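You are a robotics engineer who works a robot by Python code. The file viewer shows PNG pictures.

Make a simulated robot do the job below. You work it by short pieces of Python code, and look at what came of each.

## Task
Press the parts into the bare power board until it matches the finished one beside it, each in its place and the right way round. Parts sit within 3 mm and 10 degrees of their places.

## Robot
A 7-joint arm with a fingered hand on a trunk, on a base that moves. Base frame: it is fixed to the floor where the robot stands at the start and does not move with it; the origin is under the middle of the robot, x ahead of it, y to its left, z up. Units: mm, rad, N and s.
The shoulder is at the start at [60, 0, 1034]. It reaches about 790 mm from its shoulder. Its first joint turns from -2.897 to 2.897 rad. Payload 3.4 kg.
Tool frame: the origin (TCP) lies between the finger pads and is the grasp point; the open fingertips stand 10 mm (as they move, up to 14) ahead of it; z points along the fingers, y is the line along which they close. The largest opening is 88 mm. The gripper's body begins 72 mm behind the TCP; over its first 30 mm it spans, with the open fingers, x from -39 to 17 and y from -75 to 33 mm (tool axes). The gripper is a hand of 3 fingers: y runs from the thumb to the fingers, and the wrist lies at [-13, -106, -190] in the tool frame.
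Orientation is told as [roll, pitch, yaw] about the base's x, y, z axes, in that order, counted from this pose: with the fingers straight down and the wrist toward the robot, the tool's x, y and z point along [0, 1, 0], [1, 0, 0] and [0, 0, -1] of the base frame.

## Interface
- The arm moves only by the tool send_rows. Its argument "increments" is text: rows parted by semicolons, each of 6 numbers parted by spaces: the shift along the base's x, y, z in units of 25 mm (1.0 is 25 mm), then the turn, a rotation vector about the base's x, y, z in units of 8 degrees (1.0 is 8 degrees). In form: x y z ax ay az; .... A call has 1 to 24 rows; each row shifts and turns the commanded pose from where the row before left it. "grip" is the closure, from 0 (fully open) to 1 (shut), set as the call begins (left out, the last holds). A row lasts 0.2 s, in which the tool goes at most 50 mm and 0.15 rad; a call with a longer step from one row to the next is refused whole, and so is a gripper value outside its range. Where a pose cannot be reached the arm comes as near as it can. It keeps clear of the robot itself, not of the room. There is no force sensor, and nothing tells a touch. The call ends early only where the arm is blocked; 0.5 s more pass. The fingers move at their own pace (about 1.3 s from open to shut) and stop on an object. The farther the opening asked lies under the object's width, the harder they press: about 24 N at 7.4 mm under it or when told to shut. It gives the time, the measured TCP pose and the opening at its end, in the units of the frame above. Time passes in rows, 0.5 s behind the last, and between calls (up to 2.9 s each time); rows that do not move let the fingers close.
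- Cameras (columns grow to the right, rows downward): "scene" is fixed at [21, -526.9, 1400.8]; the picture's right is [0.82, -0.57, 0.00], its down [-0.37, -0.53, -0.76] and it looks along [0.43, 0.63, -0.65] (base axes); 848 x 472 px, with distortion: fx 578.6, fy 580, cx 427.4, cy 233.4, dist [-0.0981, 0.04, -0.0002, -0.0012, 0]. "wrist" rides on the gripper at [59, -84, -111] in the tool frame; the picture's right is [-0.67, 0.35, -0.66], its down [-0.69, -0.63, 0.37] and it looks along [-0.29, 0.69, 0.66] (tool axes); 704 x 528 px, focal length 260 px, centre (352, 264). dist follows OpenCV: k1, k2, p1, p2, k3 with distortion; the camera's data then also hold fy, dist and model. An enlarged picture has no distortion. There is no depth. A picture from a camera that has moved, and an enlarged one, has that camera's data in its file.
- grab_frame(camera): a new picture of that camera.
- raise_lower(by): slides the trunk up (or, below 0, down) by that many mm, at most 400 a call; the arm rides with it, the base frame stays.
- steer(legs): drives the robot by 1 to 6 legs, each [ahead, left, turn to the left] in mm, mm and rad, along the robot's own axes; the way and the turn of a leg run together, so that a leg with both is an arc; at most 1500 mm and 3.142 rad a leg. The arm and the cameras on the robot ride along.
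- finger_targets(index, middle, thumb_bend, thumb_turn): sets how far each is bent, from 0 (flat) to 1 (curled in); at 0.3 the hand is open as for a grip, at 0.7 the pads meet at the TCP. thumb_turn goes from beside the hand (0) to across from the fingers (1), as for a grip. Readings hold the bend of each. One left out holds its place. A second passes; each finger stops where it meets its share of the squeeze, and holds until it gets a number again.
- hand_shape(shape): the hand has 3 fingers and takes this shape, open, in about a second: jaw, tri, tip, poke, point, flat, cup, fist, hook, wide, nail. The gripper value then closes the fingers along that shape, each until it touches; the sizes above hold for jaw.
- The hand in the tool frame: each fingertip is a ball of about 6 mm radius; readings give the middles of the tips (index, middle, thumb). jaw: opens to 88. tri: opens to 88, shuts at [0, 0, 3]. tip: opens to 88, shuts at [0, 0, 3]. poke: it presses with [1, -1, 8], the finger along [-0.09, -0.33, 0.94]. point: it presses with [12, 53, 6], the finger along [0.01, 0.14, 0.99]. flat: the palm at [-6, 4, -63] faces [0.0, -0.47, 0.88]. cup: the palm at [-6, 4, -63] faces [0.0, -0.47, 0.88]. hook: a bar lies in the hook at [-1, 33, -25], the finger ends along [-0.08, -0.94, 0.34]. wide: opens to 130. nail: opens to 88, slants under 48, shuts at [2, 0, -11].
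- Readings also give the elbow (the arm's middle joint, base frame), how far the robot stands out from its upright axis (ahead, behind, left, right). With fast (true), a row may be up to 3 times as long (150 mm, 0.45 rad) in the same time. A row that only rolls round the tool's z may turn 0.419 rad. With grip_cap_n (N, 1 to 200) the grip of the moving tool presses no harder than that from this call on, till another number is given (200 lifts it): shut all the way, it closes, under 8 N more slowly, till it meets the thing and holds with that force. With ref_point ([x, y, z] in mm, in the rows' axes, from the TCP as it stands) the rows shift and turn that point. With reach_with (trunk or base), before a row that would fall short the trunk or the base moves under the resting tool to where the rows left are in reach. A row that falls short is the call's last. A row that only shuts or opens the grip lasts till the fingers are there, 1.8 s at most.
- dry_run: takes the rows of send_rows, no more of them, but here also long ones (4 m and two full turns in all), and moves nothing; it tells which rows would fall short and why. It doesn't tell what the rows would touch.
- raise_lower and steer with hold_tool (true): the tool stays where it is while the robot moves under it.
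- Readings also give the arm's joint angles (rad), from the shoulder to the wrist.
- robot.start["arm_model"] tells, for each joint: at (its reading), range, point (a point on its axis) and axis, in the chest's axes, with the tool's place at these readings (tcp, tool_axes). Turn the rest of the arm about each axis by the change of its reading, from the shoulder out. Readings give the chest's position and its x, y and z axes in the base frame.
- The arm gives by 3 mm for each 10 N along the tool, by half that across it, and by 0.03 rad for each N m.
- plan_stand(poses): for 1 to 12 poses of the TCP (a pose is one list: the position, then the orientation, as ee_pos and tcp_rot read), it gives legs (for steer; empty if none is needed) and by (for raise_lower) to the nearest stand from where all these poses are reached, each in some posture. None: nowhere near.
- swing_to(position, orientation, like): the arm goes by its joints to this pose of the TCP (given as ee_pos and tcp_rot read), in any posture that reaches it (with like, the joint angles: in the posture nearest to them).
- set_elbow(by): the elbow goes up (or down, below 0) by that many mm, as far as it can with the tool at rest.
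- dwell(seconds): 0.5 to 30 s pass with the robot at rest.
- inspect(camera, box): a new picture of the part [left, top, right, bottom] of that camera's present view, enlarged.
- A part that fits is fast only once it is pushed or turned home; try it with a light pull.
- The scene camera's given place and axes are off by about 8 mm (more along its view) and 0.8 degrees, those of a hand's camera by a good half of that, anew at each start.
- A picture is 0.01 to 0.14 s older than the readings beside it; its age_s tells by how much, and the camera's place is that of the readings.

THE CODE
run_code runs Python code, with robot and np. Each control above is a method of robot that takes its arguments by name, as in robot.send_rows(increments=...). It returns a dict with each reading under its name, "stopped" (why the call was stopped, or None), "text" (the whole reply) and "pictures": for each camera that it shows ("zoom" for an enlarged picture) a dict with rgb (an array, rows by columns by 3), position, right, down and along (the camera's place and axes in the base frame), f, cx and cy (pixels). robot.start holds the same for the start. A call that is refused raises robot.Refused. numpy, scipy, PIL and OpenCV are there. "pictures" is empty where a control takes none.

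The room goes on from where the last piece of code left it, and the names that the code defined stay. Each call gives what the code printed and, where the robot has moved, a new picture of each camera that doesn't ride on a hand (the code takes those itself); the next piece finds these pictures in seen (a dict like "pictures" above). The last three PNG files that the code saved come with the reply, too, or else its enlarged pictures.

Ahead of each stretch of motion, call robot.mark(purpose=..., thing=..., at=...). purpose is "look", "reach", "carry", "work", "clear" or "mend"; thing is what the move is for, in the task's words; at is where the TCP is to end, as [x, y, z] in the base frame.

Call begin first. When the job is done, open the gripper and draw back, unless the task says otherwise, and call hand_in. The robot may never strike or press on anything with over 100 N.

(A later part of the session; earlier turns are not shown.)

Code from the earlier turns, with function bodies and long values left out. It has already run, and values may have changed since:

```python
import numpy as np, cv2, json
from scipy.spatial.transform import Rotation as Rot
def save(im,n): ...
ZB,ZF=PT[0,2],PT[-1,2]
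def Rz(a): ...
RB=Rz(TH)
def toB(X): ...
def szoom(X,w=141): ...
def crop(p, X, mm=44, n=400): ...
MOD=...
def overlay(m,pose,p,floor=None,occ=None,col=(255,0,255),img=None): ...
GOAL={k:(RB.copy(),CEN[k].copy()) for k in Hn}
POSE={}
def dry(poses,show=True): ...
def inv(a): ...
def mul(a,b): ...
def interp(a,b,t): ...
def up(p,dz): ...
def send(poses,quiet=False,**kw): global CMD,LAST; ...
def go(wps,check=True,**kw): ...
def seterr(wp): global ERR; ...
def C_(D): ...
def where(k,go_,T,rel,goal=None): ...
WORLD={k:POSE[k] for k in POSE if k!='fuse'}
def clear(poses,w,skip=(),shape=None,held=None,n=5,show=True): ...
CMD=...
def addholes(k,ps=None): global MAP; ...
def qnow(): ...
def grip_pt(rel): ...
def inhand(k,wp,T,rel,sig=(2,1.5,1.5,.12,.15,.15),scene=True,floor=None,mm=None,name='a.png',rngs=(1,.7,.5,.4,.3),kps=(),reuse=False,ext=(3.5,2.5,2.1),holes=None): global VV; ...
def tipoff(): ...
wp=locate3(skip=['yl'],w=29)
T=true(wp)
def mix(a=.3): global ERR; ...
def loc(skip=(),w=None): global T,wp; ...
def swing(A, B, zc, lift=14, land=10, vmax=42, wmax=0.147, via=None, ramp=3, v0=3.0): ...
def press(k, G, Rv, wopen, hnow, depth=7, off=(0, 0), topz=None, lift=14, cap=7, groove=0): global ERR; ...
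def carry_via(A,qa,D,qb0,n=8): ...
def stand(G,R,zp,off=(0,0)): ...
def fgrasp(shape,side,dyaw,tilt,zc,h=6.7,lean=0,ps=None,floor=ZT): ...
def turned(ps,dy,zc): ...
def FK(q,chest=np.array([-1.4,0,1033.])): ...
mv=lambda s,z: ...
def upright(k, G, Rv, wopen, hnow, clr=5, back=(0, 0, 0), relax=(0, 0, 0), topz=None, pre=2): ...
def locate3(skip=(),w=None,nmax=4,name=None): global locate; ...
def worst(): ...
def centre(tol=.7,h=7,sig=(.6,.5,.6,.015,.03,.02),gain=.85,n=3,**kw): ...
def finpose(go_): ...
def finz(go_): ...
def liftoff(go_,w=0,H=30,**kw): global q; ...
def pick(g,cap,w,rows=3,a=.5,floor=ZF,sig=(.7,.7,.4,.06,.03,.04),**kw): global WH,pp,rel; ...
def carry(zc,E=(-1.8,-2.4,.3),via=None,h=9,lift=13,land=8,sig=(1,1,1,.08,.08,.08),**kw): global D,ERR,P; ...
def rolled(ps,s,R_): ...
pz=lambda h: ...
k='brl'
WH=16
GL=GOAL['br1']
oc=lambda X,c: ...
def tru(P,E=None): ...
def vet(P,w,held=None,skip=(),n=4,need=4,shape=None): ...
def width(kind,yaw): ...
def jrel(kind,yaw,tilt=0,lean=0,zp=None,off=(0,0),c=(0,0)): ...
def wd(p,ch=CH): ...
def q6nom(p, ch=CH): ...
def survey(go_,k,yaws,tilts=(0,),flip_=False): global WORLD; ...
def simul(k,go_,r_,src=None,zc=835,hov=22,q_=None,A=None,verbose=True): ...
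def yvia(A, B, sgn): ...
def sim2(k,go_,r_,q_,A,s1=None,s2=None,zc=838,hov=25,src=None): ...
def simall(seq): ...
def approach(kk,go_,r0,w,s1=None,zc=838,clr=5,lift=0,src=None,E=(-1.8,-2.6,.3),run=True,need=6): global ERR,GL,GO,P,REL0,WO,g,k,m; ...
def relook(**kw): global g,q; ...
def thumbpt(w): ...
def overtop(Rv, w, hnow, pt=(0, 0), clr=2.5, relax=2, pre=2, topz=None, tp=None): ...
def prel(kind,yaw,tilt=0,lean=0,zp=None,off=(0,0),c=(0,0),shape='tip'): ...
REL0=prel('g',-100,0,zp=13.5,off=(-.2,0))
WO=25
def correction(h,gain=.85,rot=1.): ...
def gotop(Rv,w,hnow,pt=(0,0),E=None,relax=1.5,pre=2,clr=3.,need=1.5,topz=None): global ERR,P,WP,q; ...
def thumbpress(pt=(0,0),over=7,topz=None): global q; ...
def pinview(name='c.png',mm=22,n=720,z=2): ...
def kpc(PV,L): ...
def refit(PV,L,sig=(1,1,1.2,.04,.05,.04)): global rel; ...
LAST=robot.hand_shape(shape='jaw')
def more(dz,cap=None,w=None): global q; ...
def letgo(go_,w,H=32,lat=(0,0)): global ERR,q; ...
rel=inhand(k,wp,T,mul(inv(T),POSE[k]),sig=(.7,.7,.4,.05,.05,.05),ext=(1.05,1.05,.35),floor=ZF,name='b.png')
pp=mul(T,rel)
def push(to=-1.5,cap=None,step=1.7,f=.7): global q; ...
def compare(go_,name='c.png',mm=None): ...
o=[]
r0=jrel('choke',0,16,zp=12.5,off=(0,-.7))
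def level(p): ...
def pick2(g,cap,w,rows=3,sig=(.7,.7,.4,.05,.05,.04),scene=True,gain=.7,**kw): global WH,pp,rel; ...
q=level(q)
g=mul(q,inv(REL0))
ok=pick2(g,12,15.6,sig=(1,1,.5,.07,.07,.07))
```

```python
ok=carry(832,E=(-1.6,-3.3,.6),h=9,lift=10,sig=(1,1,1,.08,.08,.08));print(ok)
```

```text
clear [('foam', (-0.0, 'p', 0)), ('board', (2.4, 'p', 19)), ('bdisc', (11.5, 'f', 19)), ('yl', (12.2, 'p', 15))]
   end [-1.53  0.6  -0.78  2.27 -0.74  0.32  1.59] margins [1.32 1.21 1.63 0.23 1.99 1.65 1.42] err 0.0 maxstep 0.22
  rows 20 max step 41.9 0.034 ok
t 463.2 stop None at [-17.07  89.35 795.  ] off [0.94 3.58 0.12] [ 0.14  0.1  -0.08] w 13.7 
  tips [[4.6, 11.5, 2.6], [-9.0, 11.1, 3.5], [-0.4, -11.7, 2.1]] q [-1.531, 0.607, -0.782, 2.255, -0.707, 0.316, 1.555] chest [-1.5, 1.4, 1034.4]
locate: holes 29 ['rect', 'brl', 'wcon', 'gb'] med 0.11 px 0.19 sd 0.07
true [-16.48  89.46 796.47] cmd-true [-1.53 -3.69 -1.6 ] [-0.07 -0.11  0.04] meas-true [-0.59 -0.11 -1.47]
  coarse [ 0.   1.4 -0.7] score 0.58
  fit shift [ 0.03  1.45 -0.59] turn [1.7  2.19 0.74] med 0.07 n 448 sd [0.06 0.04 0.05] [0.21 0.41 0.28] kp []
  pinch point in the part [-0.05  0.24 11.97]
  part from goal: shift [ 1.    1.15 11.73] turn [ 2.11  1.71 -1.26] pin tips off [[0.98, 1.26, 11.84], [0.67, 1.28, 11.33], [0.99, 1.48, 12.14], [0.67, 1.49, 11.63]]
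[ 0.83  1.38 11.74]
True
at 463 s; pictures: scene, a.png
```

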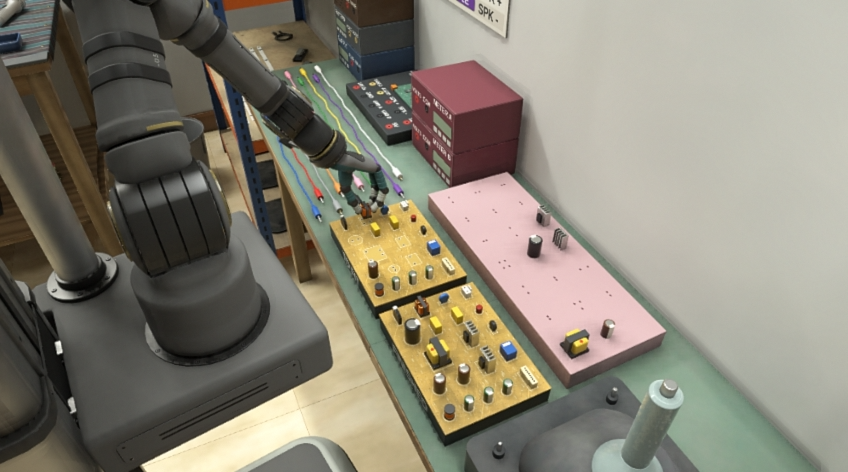

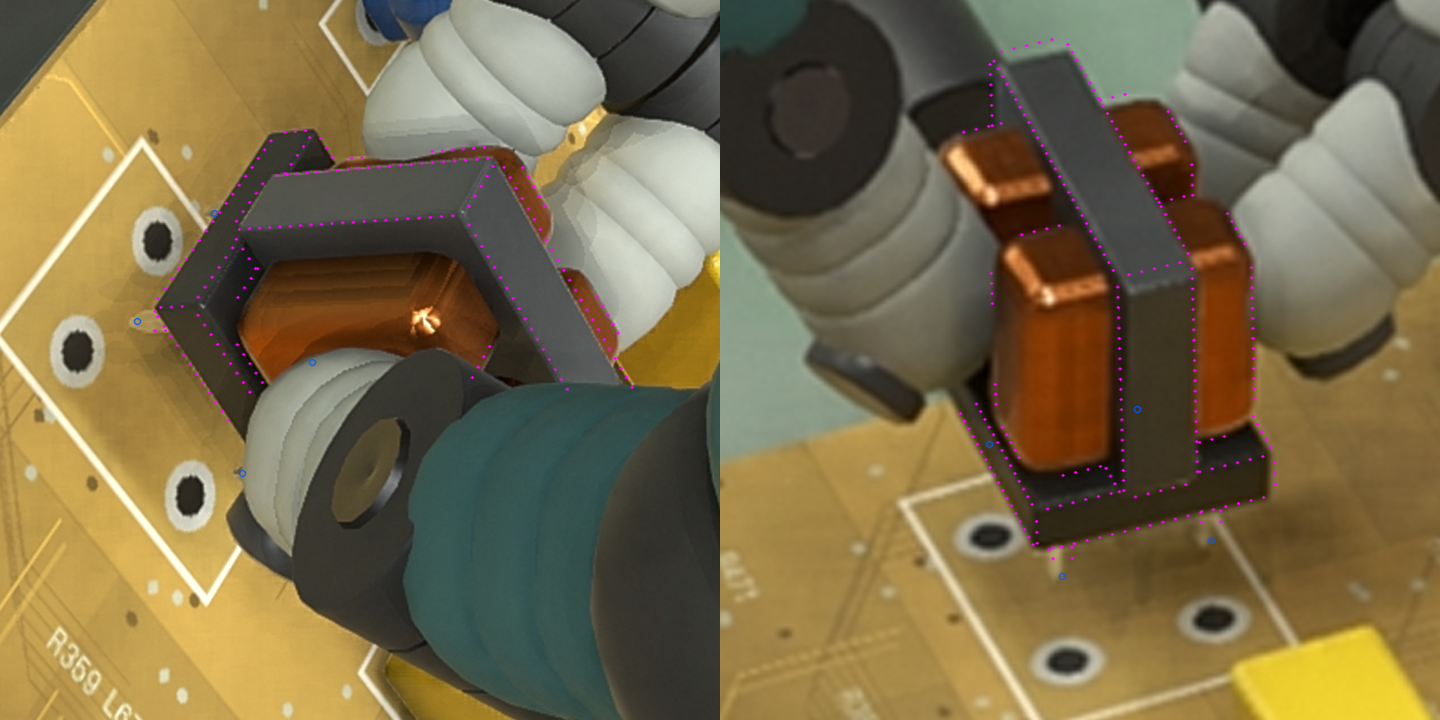

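```python
rel=inhand(k,wp,T,rel,sig=(1,1,1,.05,.05,.05),floor=ZB,name='b.png',rngs=(.5,.4,.3),reuse=True,kps=[(0,(-5,7,-6),132,321),(0,(5,7,-6),207,211),(0,(-5,-7,-6),236,471),(1,(-5,-7,-6),337,578),(1,(5,-7,-6),483,548)]);grip_pt(rel);where(k,None,T,rel,GL)
B=correction(7.3,.9);send([interp(CMD,B,t) for t in(.5,1)],quiet=True)
wp=locate3(w=WH);T=seterr(wp);print(tipoff(),worst());rel0_=rel
rel=inhand(k,wp,T,rel,sig=(.25,.25,.25,.01,.01,.01),ext=None,floor=ZB,name='b.png',rngs=(.4,.3));where(k,None,T,rel,GL);rel=rel0_;PV=pinview(mm=30)
```

```text
fit shift [0.04 0.15 0.19] turn [ 1.27  1.28 -0.27] med 0.09 n 458 sd [0.05 0.03 0.05] [0.16 0.25 0.21] kp [ 0.05 -0.04  0.09  0.08 -0.08  0.16 -0.04 -0.07  0.13 -0.28]
  pinch point in the part [-0.2   0.24 12.16]
  part from goal: shift [ 0.86  1.41 11.55] turn [ 3.29  3.09 -1.38] pin tips off [[0.71, 1.63, 11.69], [0.35, 1.66, 10.9], [0.73, 1.85, 12.24], [0.37, 1.88, 11.44]]
locate: holes 31 ['rect', 'brl', 'wcon', 'gb'] med 0.12 px 0.17 sd 0.07
true [-18.18  87.72 790.48] cmd-true [-1.26 -2.56  0.06] [-0.24  0.05  0.14] meas-true [ 0.21 -1.04  0.72]
[-0.16 -0.89  5.64] 0.9147077996084771
  fit shift [ 0.11 -0.07 -0.11] turn [-0.7  -0.15  0.23] med 0.08 n 442 sd [0.06 0.04 0.06] [0.21 0.32 0.24] kp []
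  part from goal: shift [-0.04 -0.86  5.72] turn [ 0.66 -0.36 -0.12] pin tips off [[0.01, -0.8, 5.83], [-0.01, -0.8, 5.67], [0.01, -0.78, 5.77], [-0.01, -0.78, 5.61]]
at 465 s; pictures: scene, b.png, c.png
```

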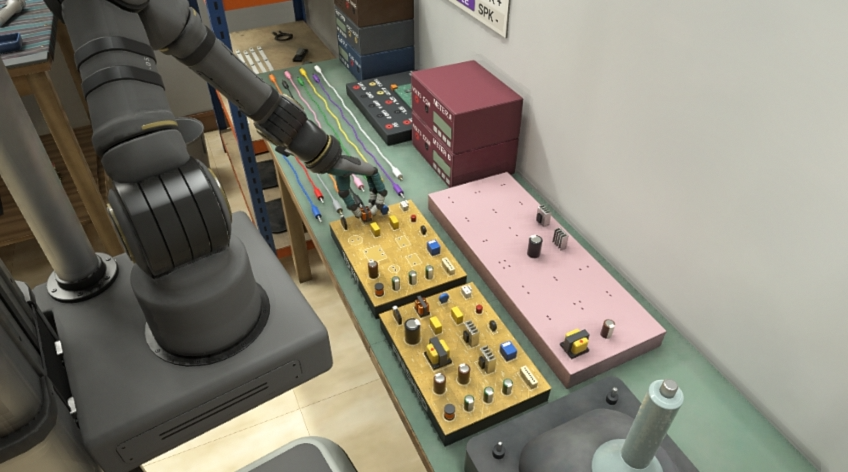

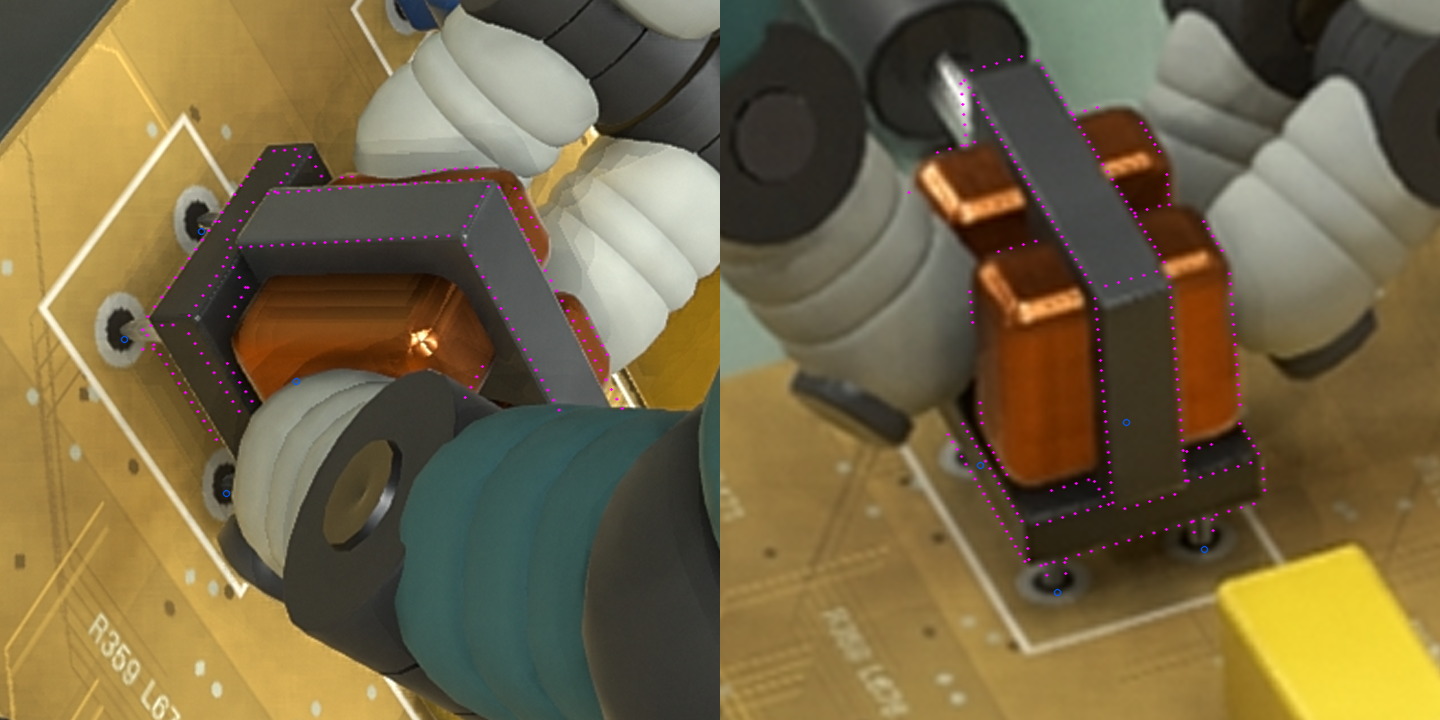

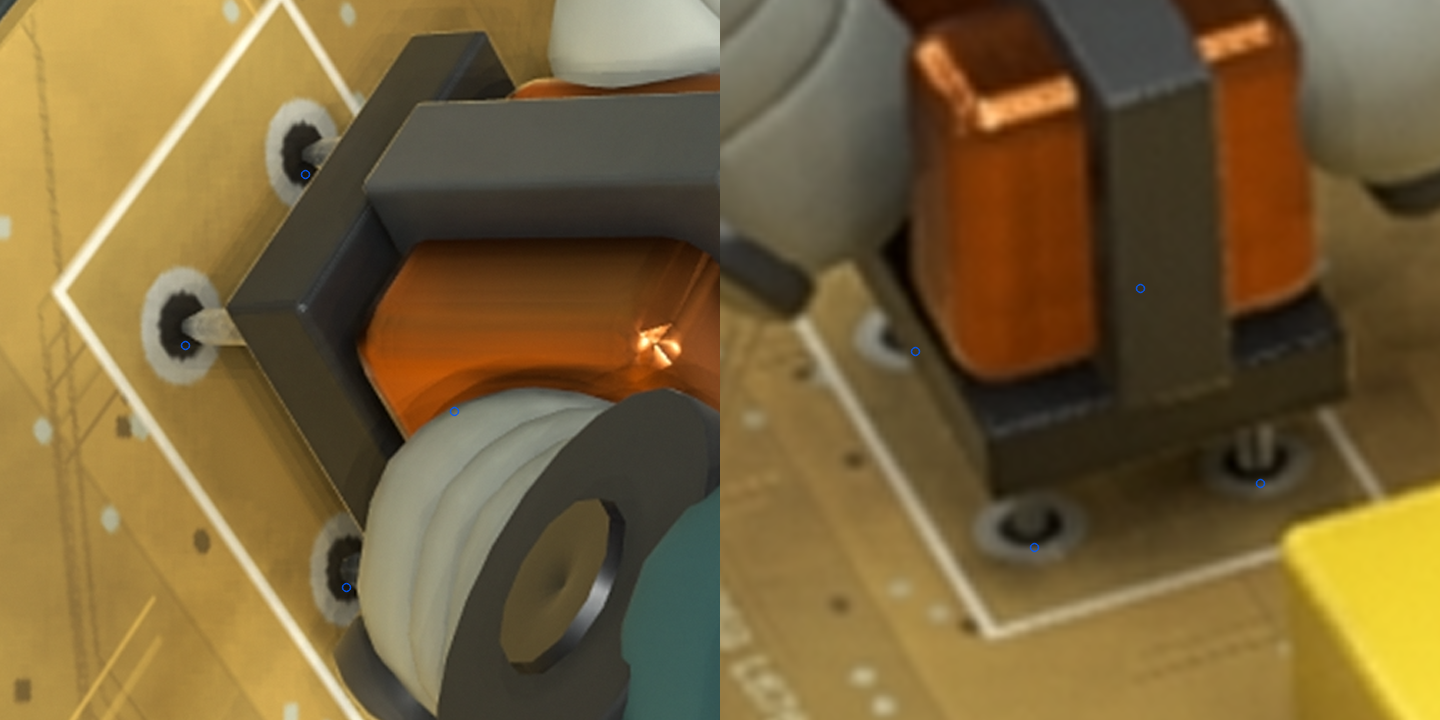

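```python
print(finz('choke'));push(-5.5,cap=15,f=-.2)
```

```text
0.32
t 466.6 stop None at [-18.28  86.73 782.3 ] off [1.19 1.76 2.9 ] [ 0.2  -0.36 -0.3 ] w 13.7 
  tips [[4.2, 9.9, 2.0], [-8.8, 9.9, 1.8], [-0.4, -11.7, 2.1]] q [-1.606, 0.723, -0.812, 2.248, -0.724, 0.29, 1.635] chest [-1.5, 0.1, 1034.3]
locate: holes 26 ['rect', 'brl', 'wcon', 'gb'] med 0.12 px 0.14 sd 0.09
true [-17.66  88.38 783.03] cmd-true [-1.81 -3.41 -3.63]
  by the hand 0
  coarse [-0.01 -0.01 -0.7 ] score 0.67
  SEAT choke shift [ 0.14 -0.06  0.06] turn [-0.96 -1.51  0.11]
at 467 s; pictures: scene, a.png
```

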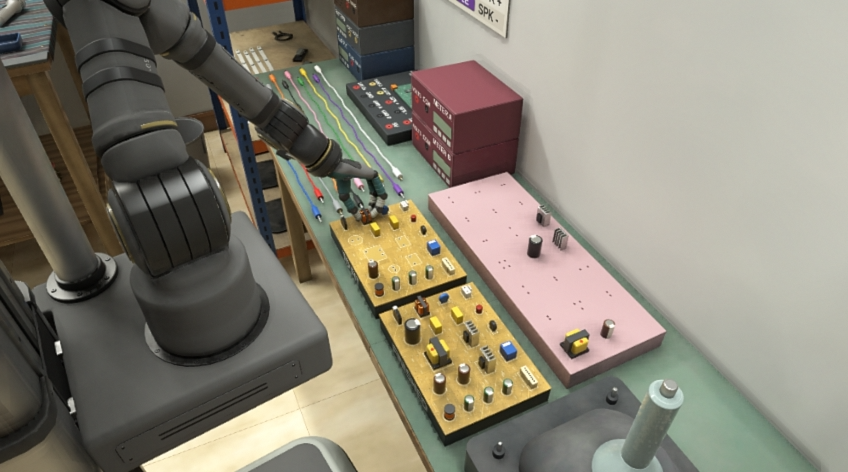

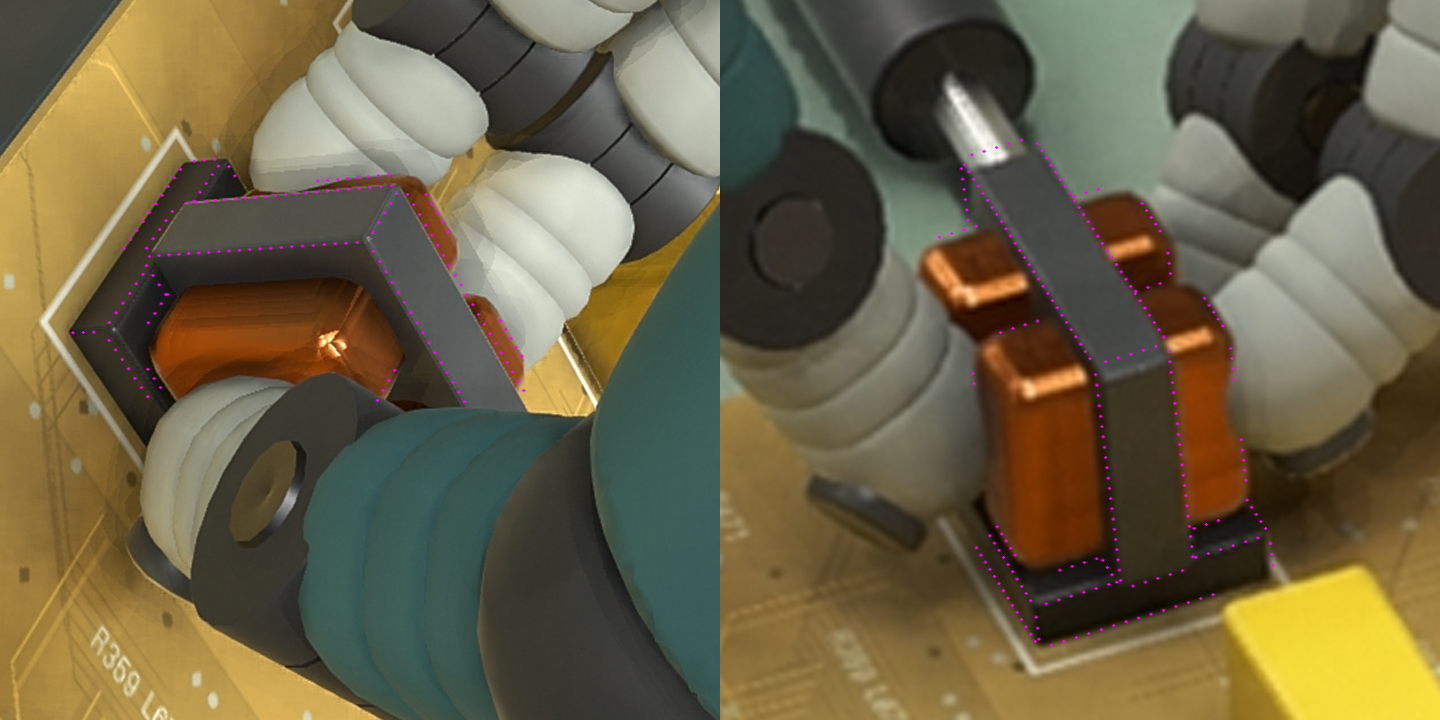

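```python
more(2.6,17)
letgo('choke',23,H=30);compare('choke')
```

```text
t 467.3 stop None at [-18.02  86.98 781.7 ] off [1.45 2.   4.9 ] [ 0.2  -0.36 -0.35] w 13.6 
  tips [[6.0, 11.3, 2.8], [-8.8, 9.9, 1.8], [-0.4, -11.7, 2.1]] q [-1.606, 0.728, -0.81, 2.246, -0.723, 0.288, 1.639] chest [-1.7, -0.1, 1034.3]
locate: holes 24 ['rect', 'brl', 'wcon', 'gb'] med 0.12 px 0.13 sd 0.09
true [-17.41  88.01 781.95] cmd-true [-2.06 -3.04 -5.15]
  coarse [-0.01 -0.01 -0.35] score 0.67
  SEAT choke shift [ 0.11 -0.12  0.05] turn [-1.09 -1.42  0.2 ]
[('board', (1.2, 'f', 0)), ('choke', (2.3, 'f', 0)), ('bdisc', (3.6, 'f', 0)), ('rect', (6.1, 'f', 0))]
locate: holes 19 ['rect', 'bdisc', 'brl', 'ya'] med 0.14 px 0.14 sd 0.12
true [-17.36  87.15 811.31] cmd-true [-2.11 -2.18  0.44]
  coarse [-0.01 -0.01 -0.35] score 0.69
  SEAT choke shift [ 0.21 -0.05  0.12] turn [-0.9  -1.78 -0.2 ]
  finished board reads 0.32 seated
at 471 s; pictures: scene, a.png, b.png, c.png
```

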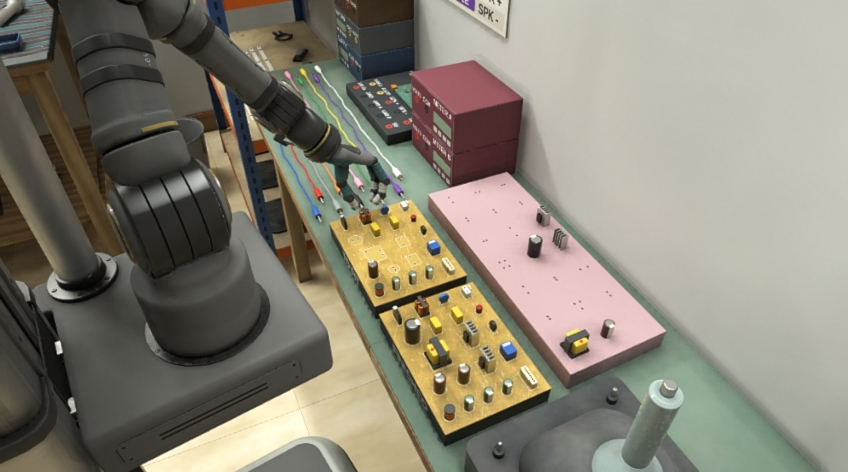

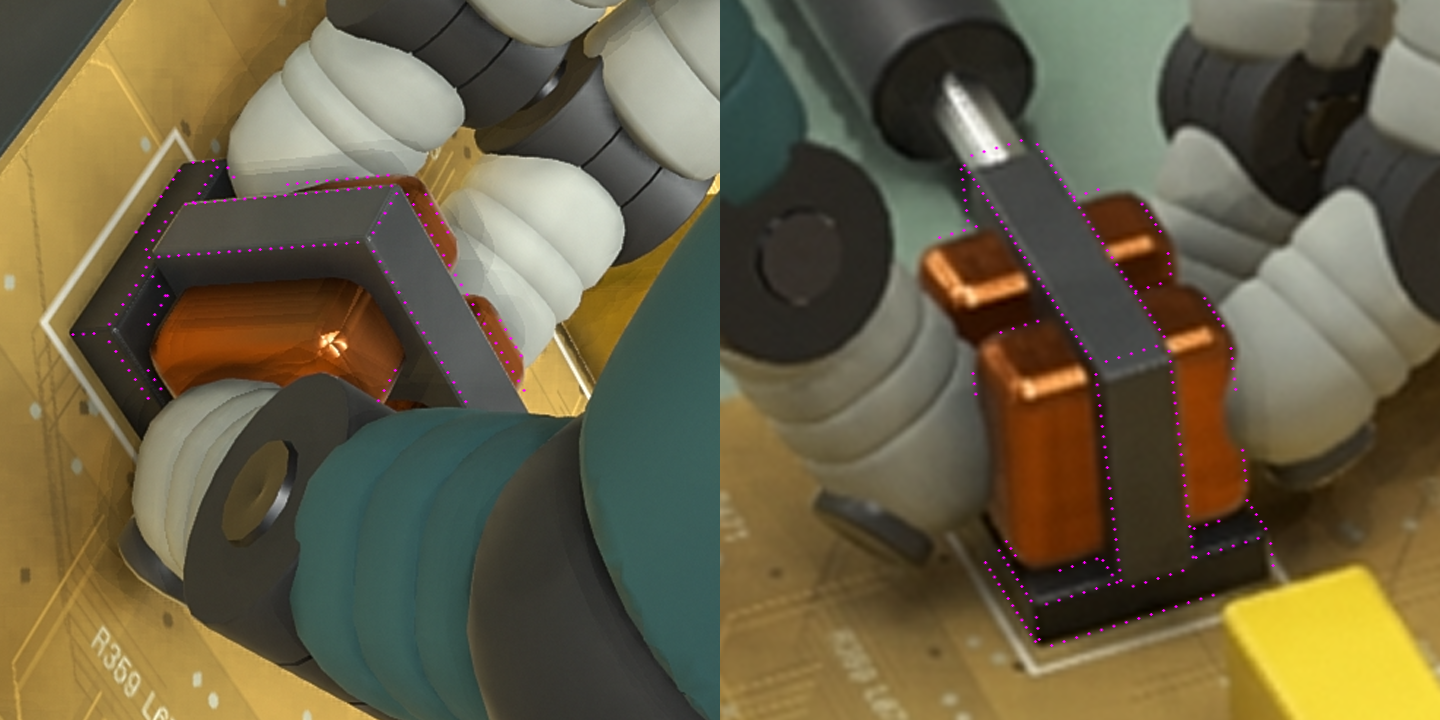

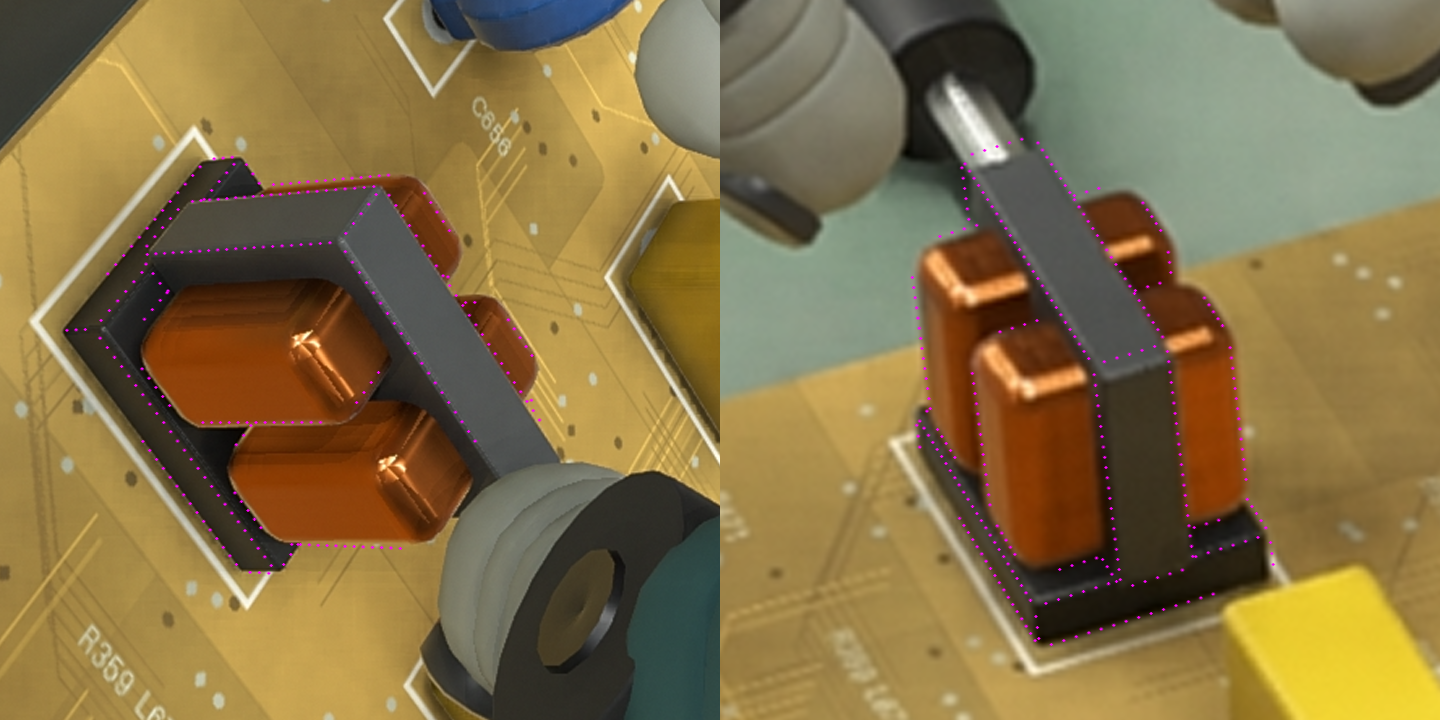

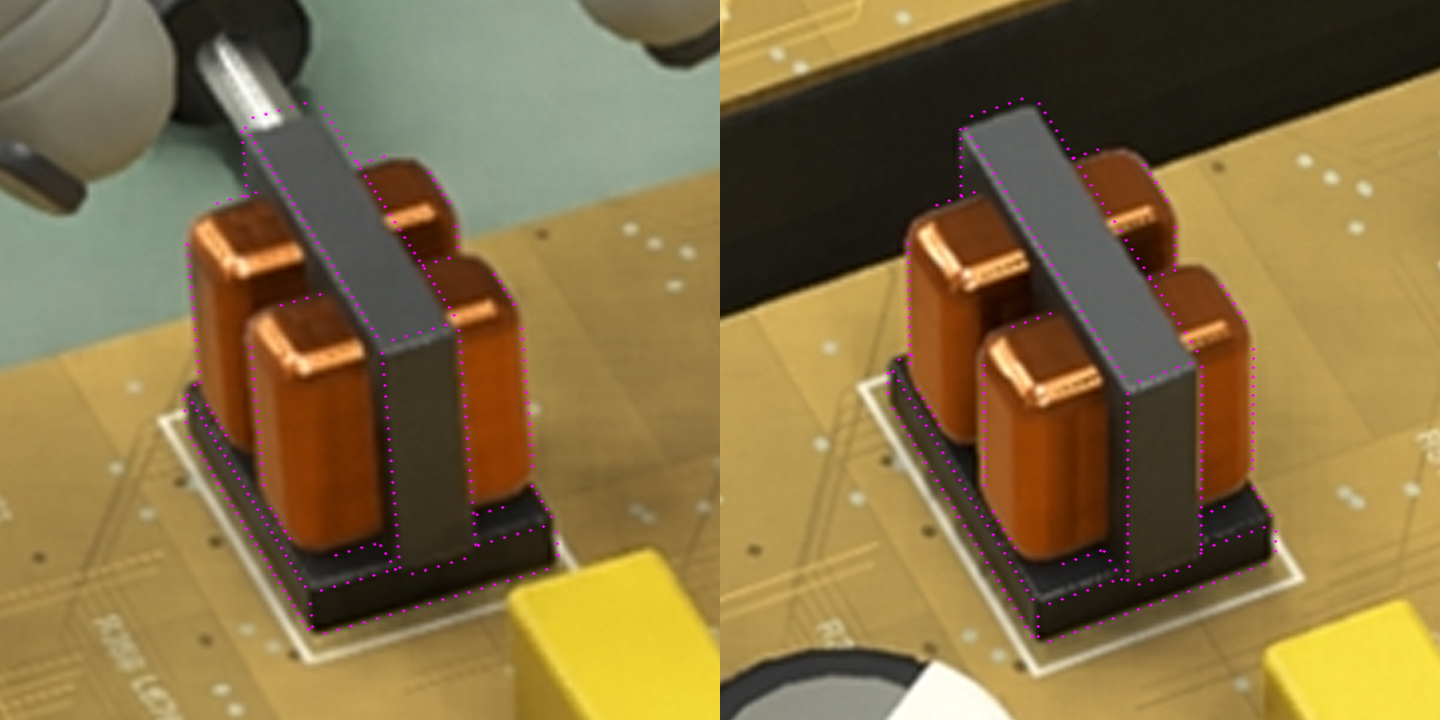

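```python
r0=jrel('trafo',180,0,zp=16.5,off=(0,-.8))
sim2('trafo','trafo',r0,qnow(),CMD);clear(mul(GOAL['trafo'],inv(r0)),36,n=4);clear(mul(POSE['trafo'],inv(r0)),40,n=4)
approach('trafo','trafo',r0,40,zc=840,E=(-1.3,-3.2,.5),run=False)
```

```text
trafo
    rows 18 end [-0.27  0.94 -0.75  1.68 -0.1   0.64  1.59] travel 4.5 maxstep 0.15 min|q6| 0.41 margin 0.22
    rows 20 end [-1.16  1.24 -1.22  1.87  1.07  1.74  2.73] travel 5.6 maxstep 0.16 min|q6| 0.64 margin 0.26
  clear [('board', (9.9, 'f', 0)), ('brl', (24.8, 'f', 0)), ('yl', (32.6, 'f', 0)), ('bench', (39.9, 'f', 0))]
  clear [('trafo', (4.8, 'f', 0)), ('foam', (9.9, 'f', 0)), ('press', (17.4, 'f', 0)), ('bra', (41.2, 'f', 0))]
  clear [('trafo', (13.2, 'f', 16)), ('press', (24.3, 'f', 16)), ('choke', (28.4, 'f', 0)), ('bdisc', (28.5, 'f', 0))]
   end [-0.28  0.88 -0.78  1.69 -0.12  0.67  1.56] margins [1.21 1.18 1.51 0.21 2.11 1.33 1.35] err 0.0 maxstep 0.16
  rows 17 max step 35.1 0.14 ok
at 471 s; pictures: scene
```

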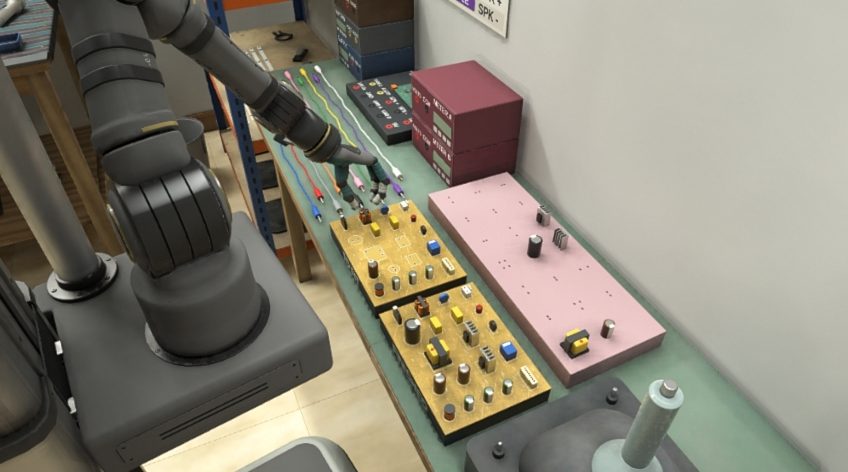

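```python
approach('trafo','trafo',r0,40,zc=840,E=(-1.3,-3.2,.5))
```

```text
clear [('trafo', (13.2, 'f', 16)), ('press', (24.3, 'f', 16)), ('choke', (28.4, 'f', 0)), ('bdisc', (28.5, 'f', 0))]
   end [-0.28  0.88 -0.78  1.69 -0.12  0.67  1.56] margins [1.21 1.18 1.51 0.21 2.11 1.33 1.35] err 0.0 maxstep 0.16
  rows 17 max step 35.1 0.14 ok
t 475.1 stop None at [ 141.97 -303.35  818.8 ] off [1.52 1.96 0.19] [-0.06  0.06 -0.09] w 40.8 
  tips [[5.9, 26.2, 3.1], [-9.5, 25.8, 1.8], [-0.6, -27.1, 2.1]] q [-0.293, 0.888, -0.784, 1.677, -0.101, 0.684, 1.555] chest [-1.4, -0.1, 1033.2]
locate: holes 6 ['bra', 'fin_relay', 'fin_hs2', 'fin_br2'] med 0.08 px 0.13 sd 0.24
true [ 142.15 -301.1   817.79] cmd-true [-1.7  -4.21  0.82]
  fit shift [ 0.   -0.11  0.09] turn [-0.03  0.44 -0.45] med 0.14 n 707 sd [0.04 0.03 0.04] [0.15 0.19 0.13] kp []
  moved [-0.13  0.04  0.09] [ 0.43  0.1  -0.45] at [ 140.21 -301.44  775.5 ]
  clear [('trafo', (4.7, 'f', 1)), ('foam', (9.9, 'f', 1)), ('press', (17.3, 'f', 1)), ('bra', (41.4, 'f', 1))]
at 475 s; pictures: scene, a.png
```

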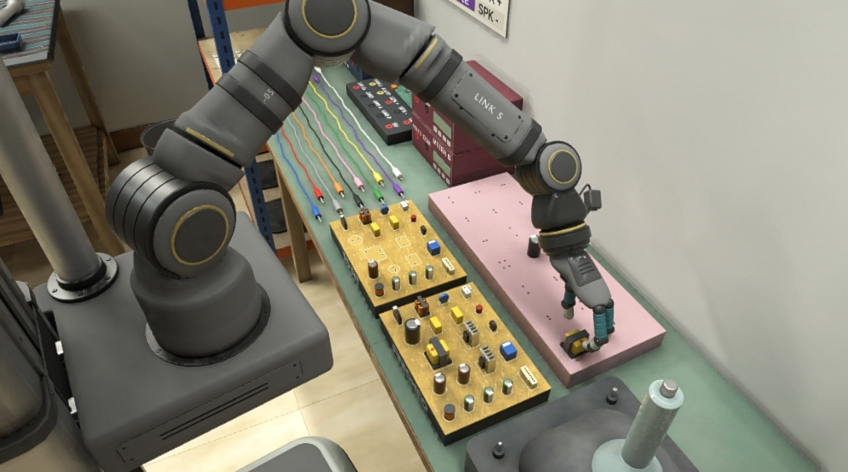

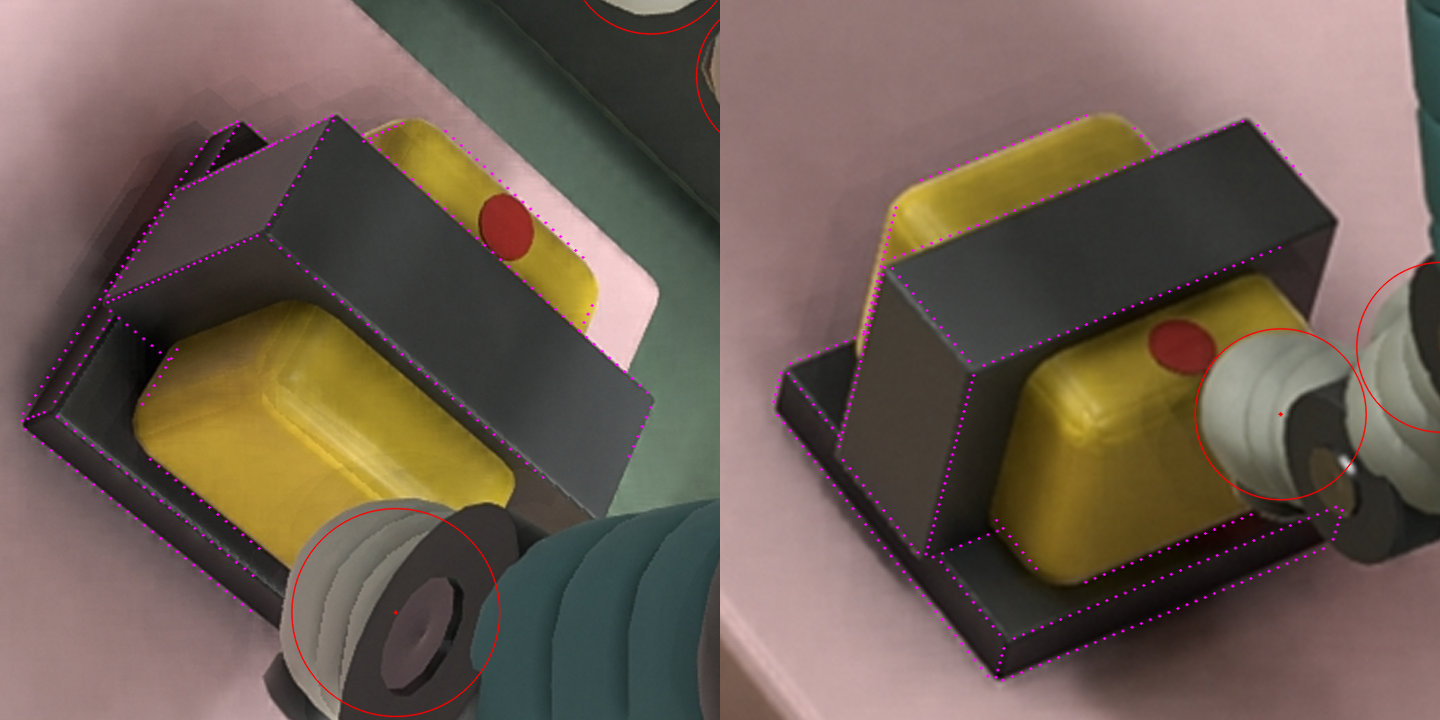

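```python
REL0=jrel('trafo',180,0,zp=16.5,off=(-.5,-.8));q=level(q);POSE[k]=q;WORLD[k]=q;k0pose=q;g=mul(q,inv(REL0))
ok=pick2(g,18,26,sig=(.7,.7,.4,.04,.04,.04));print(ok)
```

```text
locate: holes 6 ['bra', 'fin_relay', 'fin_hs2', 'fin_bcon'] med 0.09 px 0.12 sd 0.18
true [ 143.34 -300.76  796.51] cmd-true [-2.38 -4.43  0.24]
  off before [1.08 1.47 1.82]
t 477.4 stop None at [ 142.33 -303.09  795.  ] off [ 2.13  3.13 -0.21] [-0.1   0.1   0.26] w 22.7 
  tips [[5.8, 15.9, 4.2], [-9.3, 16.6, 3.2], [0.1, -19.8, 3.4]] q [-0.278, 0.948, -0.761, 1.67, -0.084, 0.642, 1.578] chest [-1.5, -0.2, 1033.2]
locate: holes 6 ['bra', 'fin_relay', 'fin_hs2', 'fin_bcon'] med 0.09 px 0.12 sd 0.15
true [ 141.54 -301.89  794.23] cmd-true [-1.33 -4.34  0.98]
  off [-0.73 -0.35  0.47]
  coarse [-0.   -0.35  0.  ] score 0.69
  fit shift [ 0.15 -0.27  0.19] turn [-0.17  0.02  0.26] med 0.08 n 568 sd [0.03 0.03 0.05] [0.18 0.18 0.14] kp []
  pinch point in the part [-0.75  0.37 16.22]
   [ 140.42 -301.2   775.3 ] [-0.02  0.18 -0.26]
  tips in part [[-16.6, -7.1, 14.7], [-17.4, 8.0, 15.7], [19.1, -1.0, 15.5]]
True
at 477 s; pictures: scene, b.png
```

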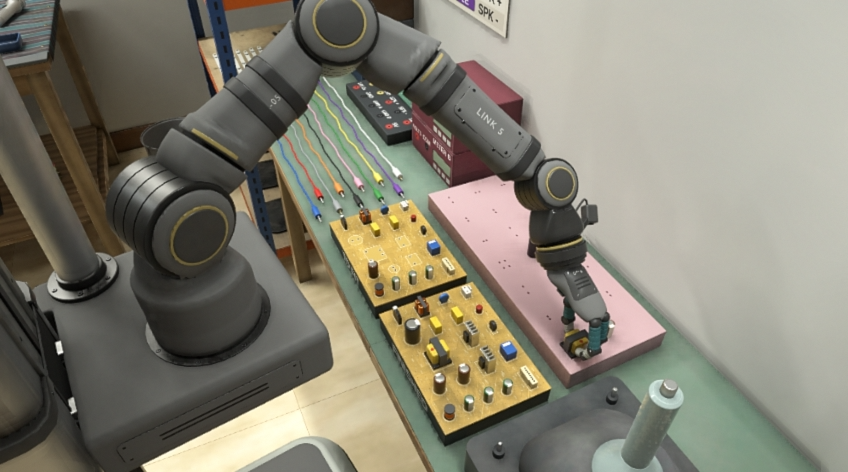

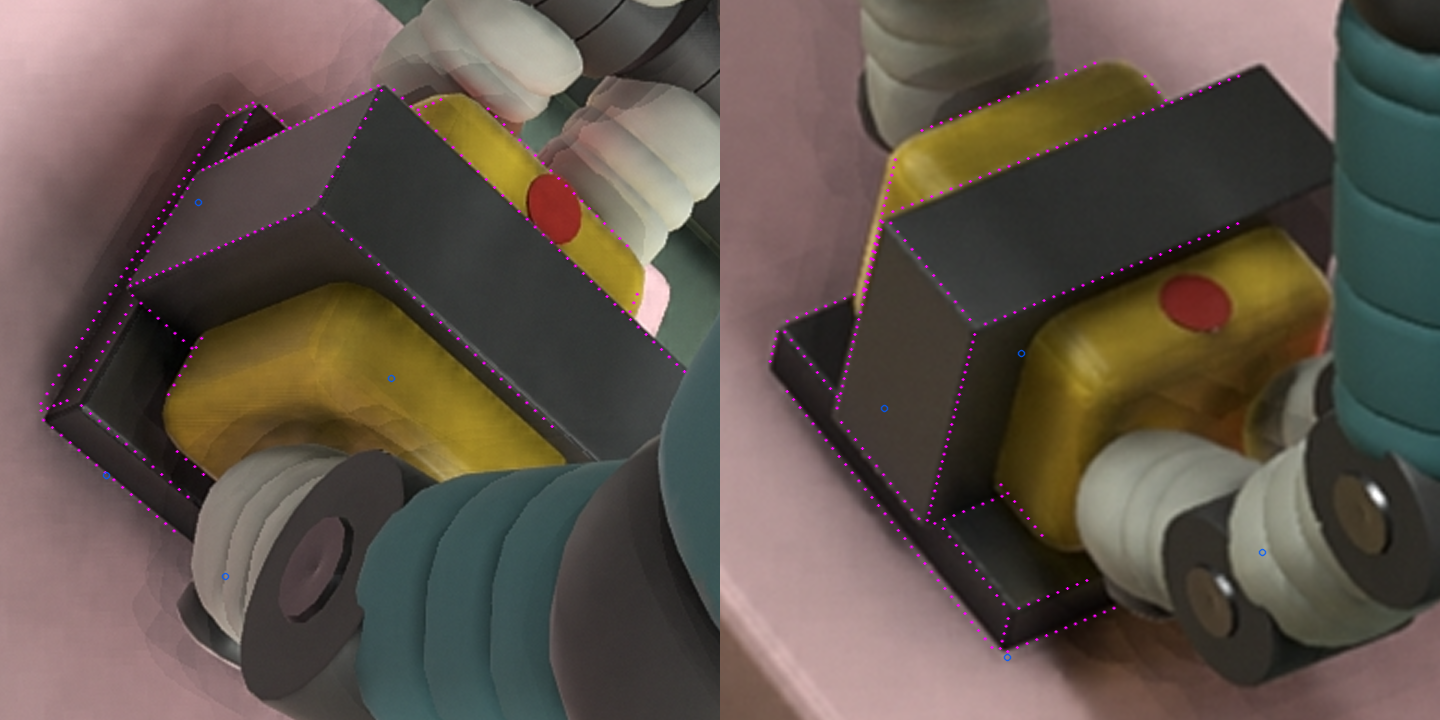

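```python
ok=carry(842,E=(-1.6,-3.8,1.2),h=9,sig=(1,1,1,.05,.05,.05));print(ok)
if ok: addholes(k,k0pose)
```

```text
clear [('foam', (-4.8, 'p', 0)), ('board', (2.4, 'p', 19)), ('brl', (16.0, 'p', 15)), ('press', (21.1, 'f', 0))]
   end [-1.16  1.23 -1.22  1.87  1.05  1.74  2.72] margins [1.7  0.83 1.34 0.69 1.81 0.27 0.27] err 0.0 maxstep 0.15
  rows 20 max step 31.8 0.141 ok
t 481.8 stop None at [-35.8   -1.48 799.6 ] off [ 1.29  4.03 -0.04] [-0.2   0.04 -0.32] w 20.5 
  tips [[3.8, 14.9, 3.7], [-8.8, 16.0, 2.5], [-0.5, -16.6, 1.4]] q [-0.864, 0.838, -0.775, 1.864, 0.688, 1.429, 2.991] chest [-1.6, 0.4, 1033.2]
locate: holes 7 ['relay', 'gl', 'ga', 'gb'] med 0.08 px 0.05 sd 0.15
true [-34.89  -0.29 798.71] cmd-true [-2.2  -5.22  0.93] [0.2  0.05 0.18] meas-true [-0.91 -1.19  0.89]
  coarse [-0.7   0.   -0.35] score 0.56
  fit shift [-0.7   0.27 -0.47] turn [ 1.18 -2.17 -1.26] med 0.07 n 635 sd [0.05 0.03 0.05] [0.16 0.19 0.16] kp []
  pinch point in the part [-0.49 -0.35 15.77]
  part from goal: shift [0.67 2.69 9.75] turn [ 1.98 -1.21  1.08] pin tips off [[0.68, 3.1, 10.19], [0.91, 3.1, 9.78], [0.59, 2.69, 9.89], [1.01, 2.7, 9.14]]
[0.8  2.9  9.75]
True
holes added trafo [[146.25, -290.34], [134.24, -290.35], [151.26, -312.35], [129.24, -312.36]]
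at 482 s; pictures: scene, a.png
```

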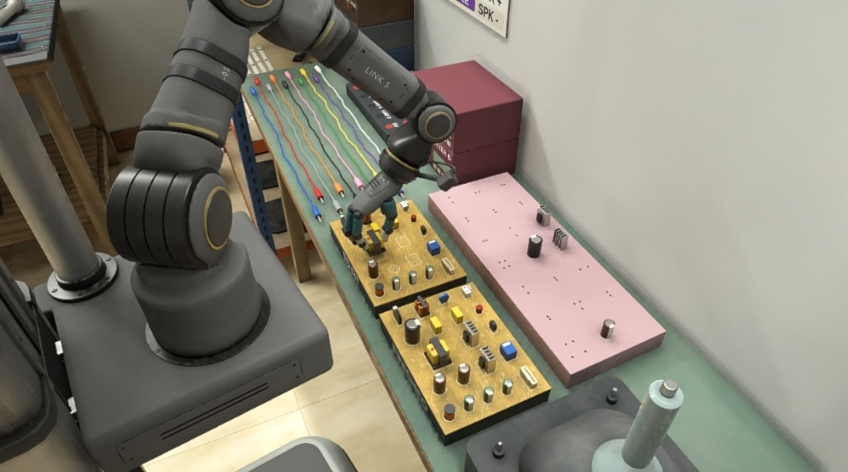

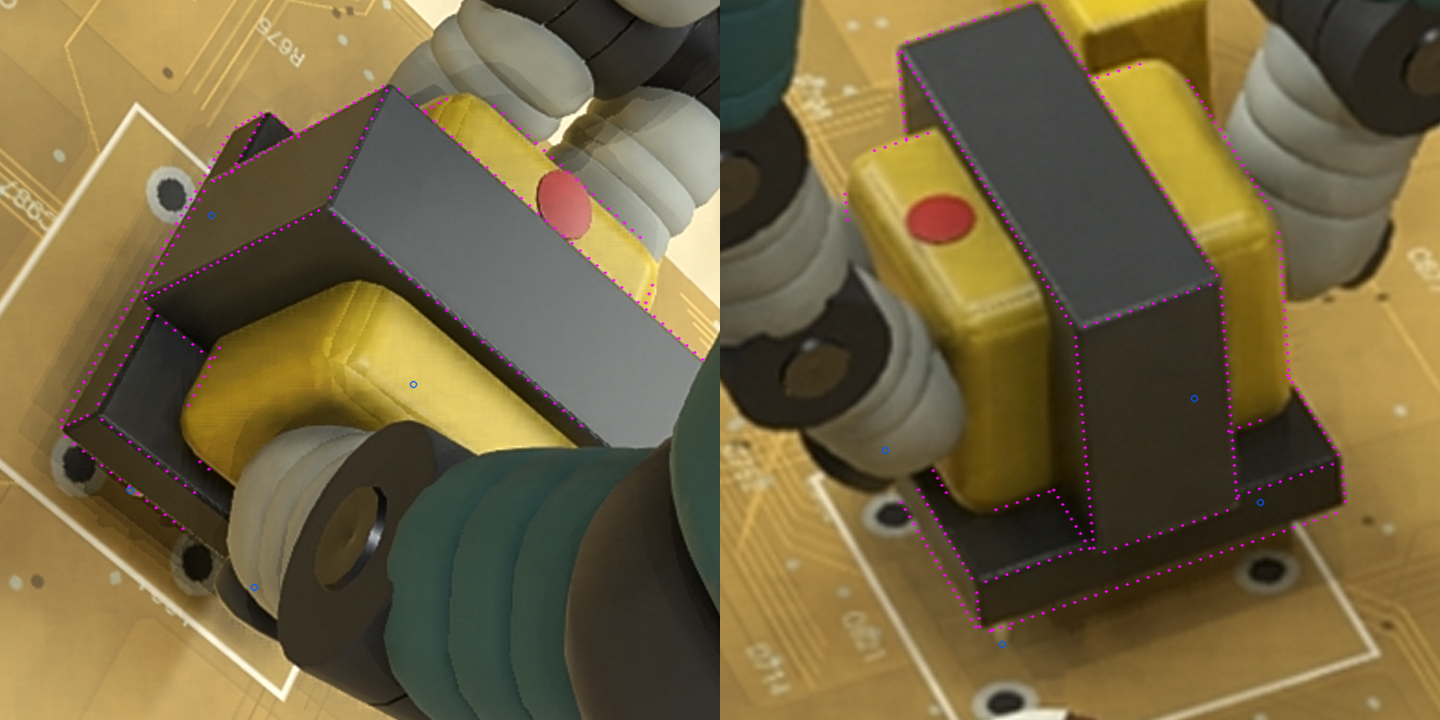

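```python
B=correction(7.3);print(dry([interp(CMD,B,.5),B],False)['text'][:200])
o=centre(tol=.6,h=7.3,sig=(.6,.5,.6,.03,.03,.03),n=2);print(qnow());PV=pinview(mm=44)
```

```text
every row is in reach
fingertips at the last pose, as now bent (base frame): [[323.0, 83.0, 794.0], [324.0, 96.0, 794.0], [355.0, 83.0, 795.0]]
locate: holes 0 ['relay', 'gl', 'ga', 'ya', 'gb', 'ind'] med 0.09 px None sd 0.27
true [-35.54  -2.55 796.72] cmd-true [-1.93 -4.86  0.54] [-0.07  0.11 -0.1 ] meas-true [-1.   -2.6   0.38]
  fit shift [ 0.06 -0.21 -0.23] turn [ 0.19 -0.18  0.16] med 0.07 n 637 sd [0.04 0.03 0.05] [0.16 0.19 0.16] kp []
  pinch point in the part [-0.71 -0.29 15.54]
  part from goal: shift [0.08 0.08 7.94] turn [ 1.12 -0.68  0.12] pin tips off [[0.14, 0.22, 8.19], [0.16, 0.22, 7.96], [0.13, 0.17, 8.03], [0.18, 0.18, 7.6]]
   tips [0.15 0.2  7.94] worst 0.27
[-0.86  0.85 -0.77  1.85  0.69  1.44  3.01]
at 482 s; pictures: scene, b.png, c.png
```

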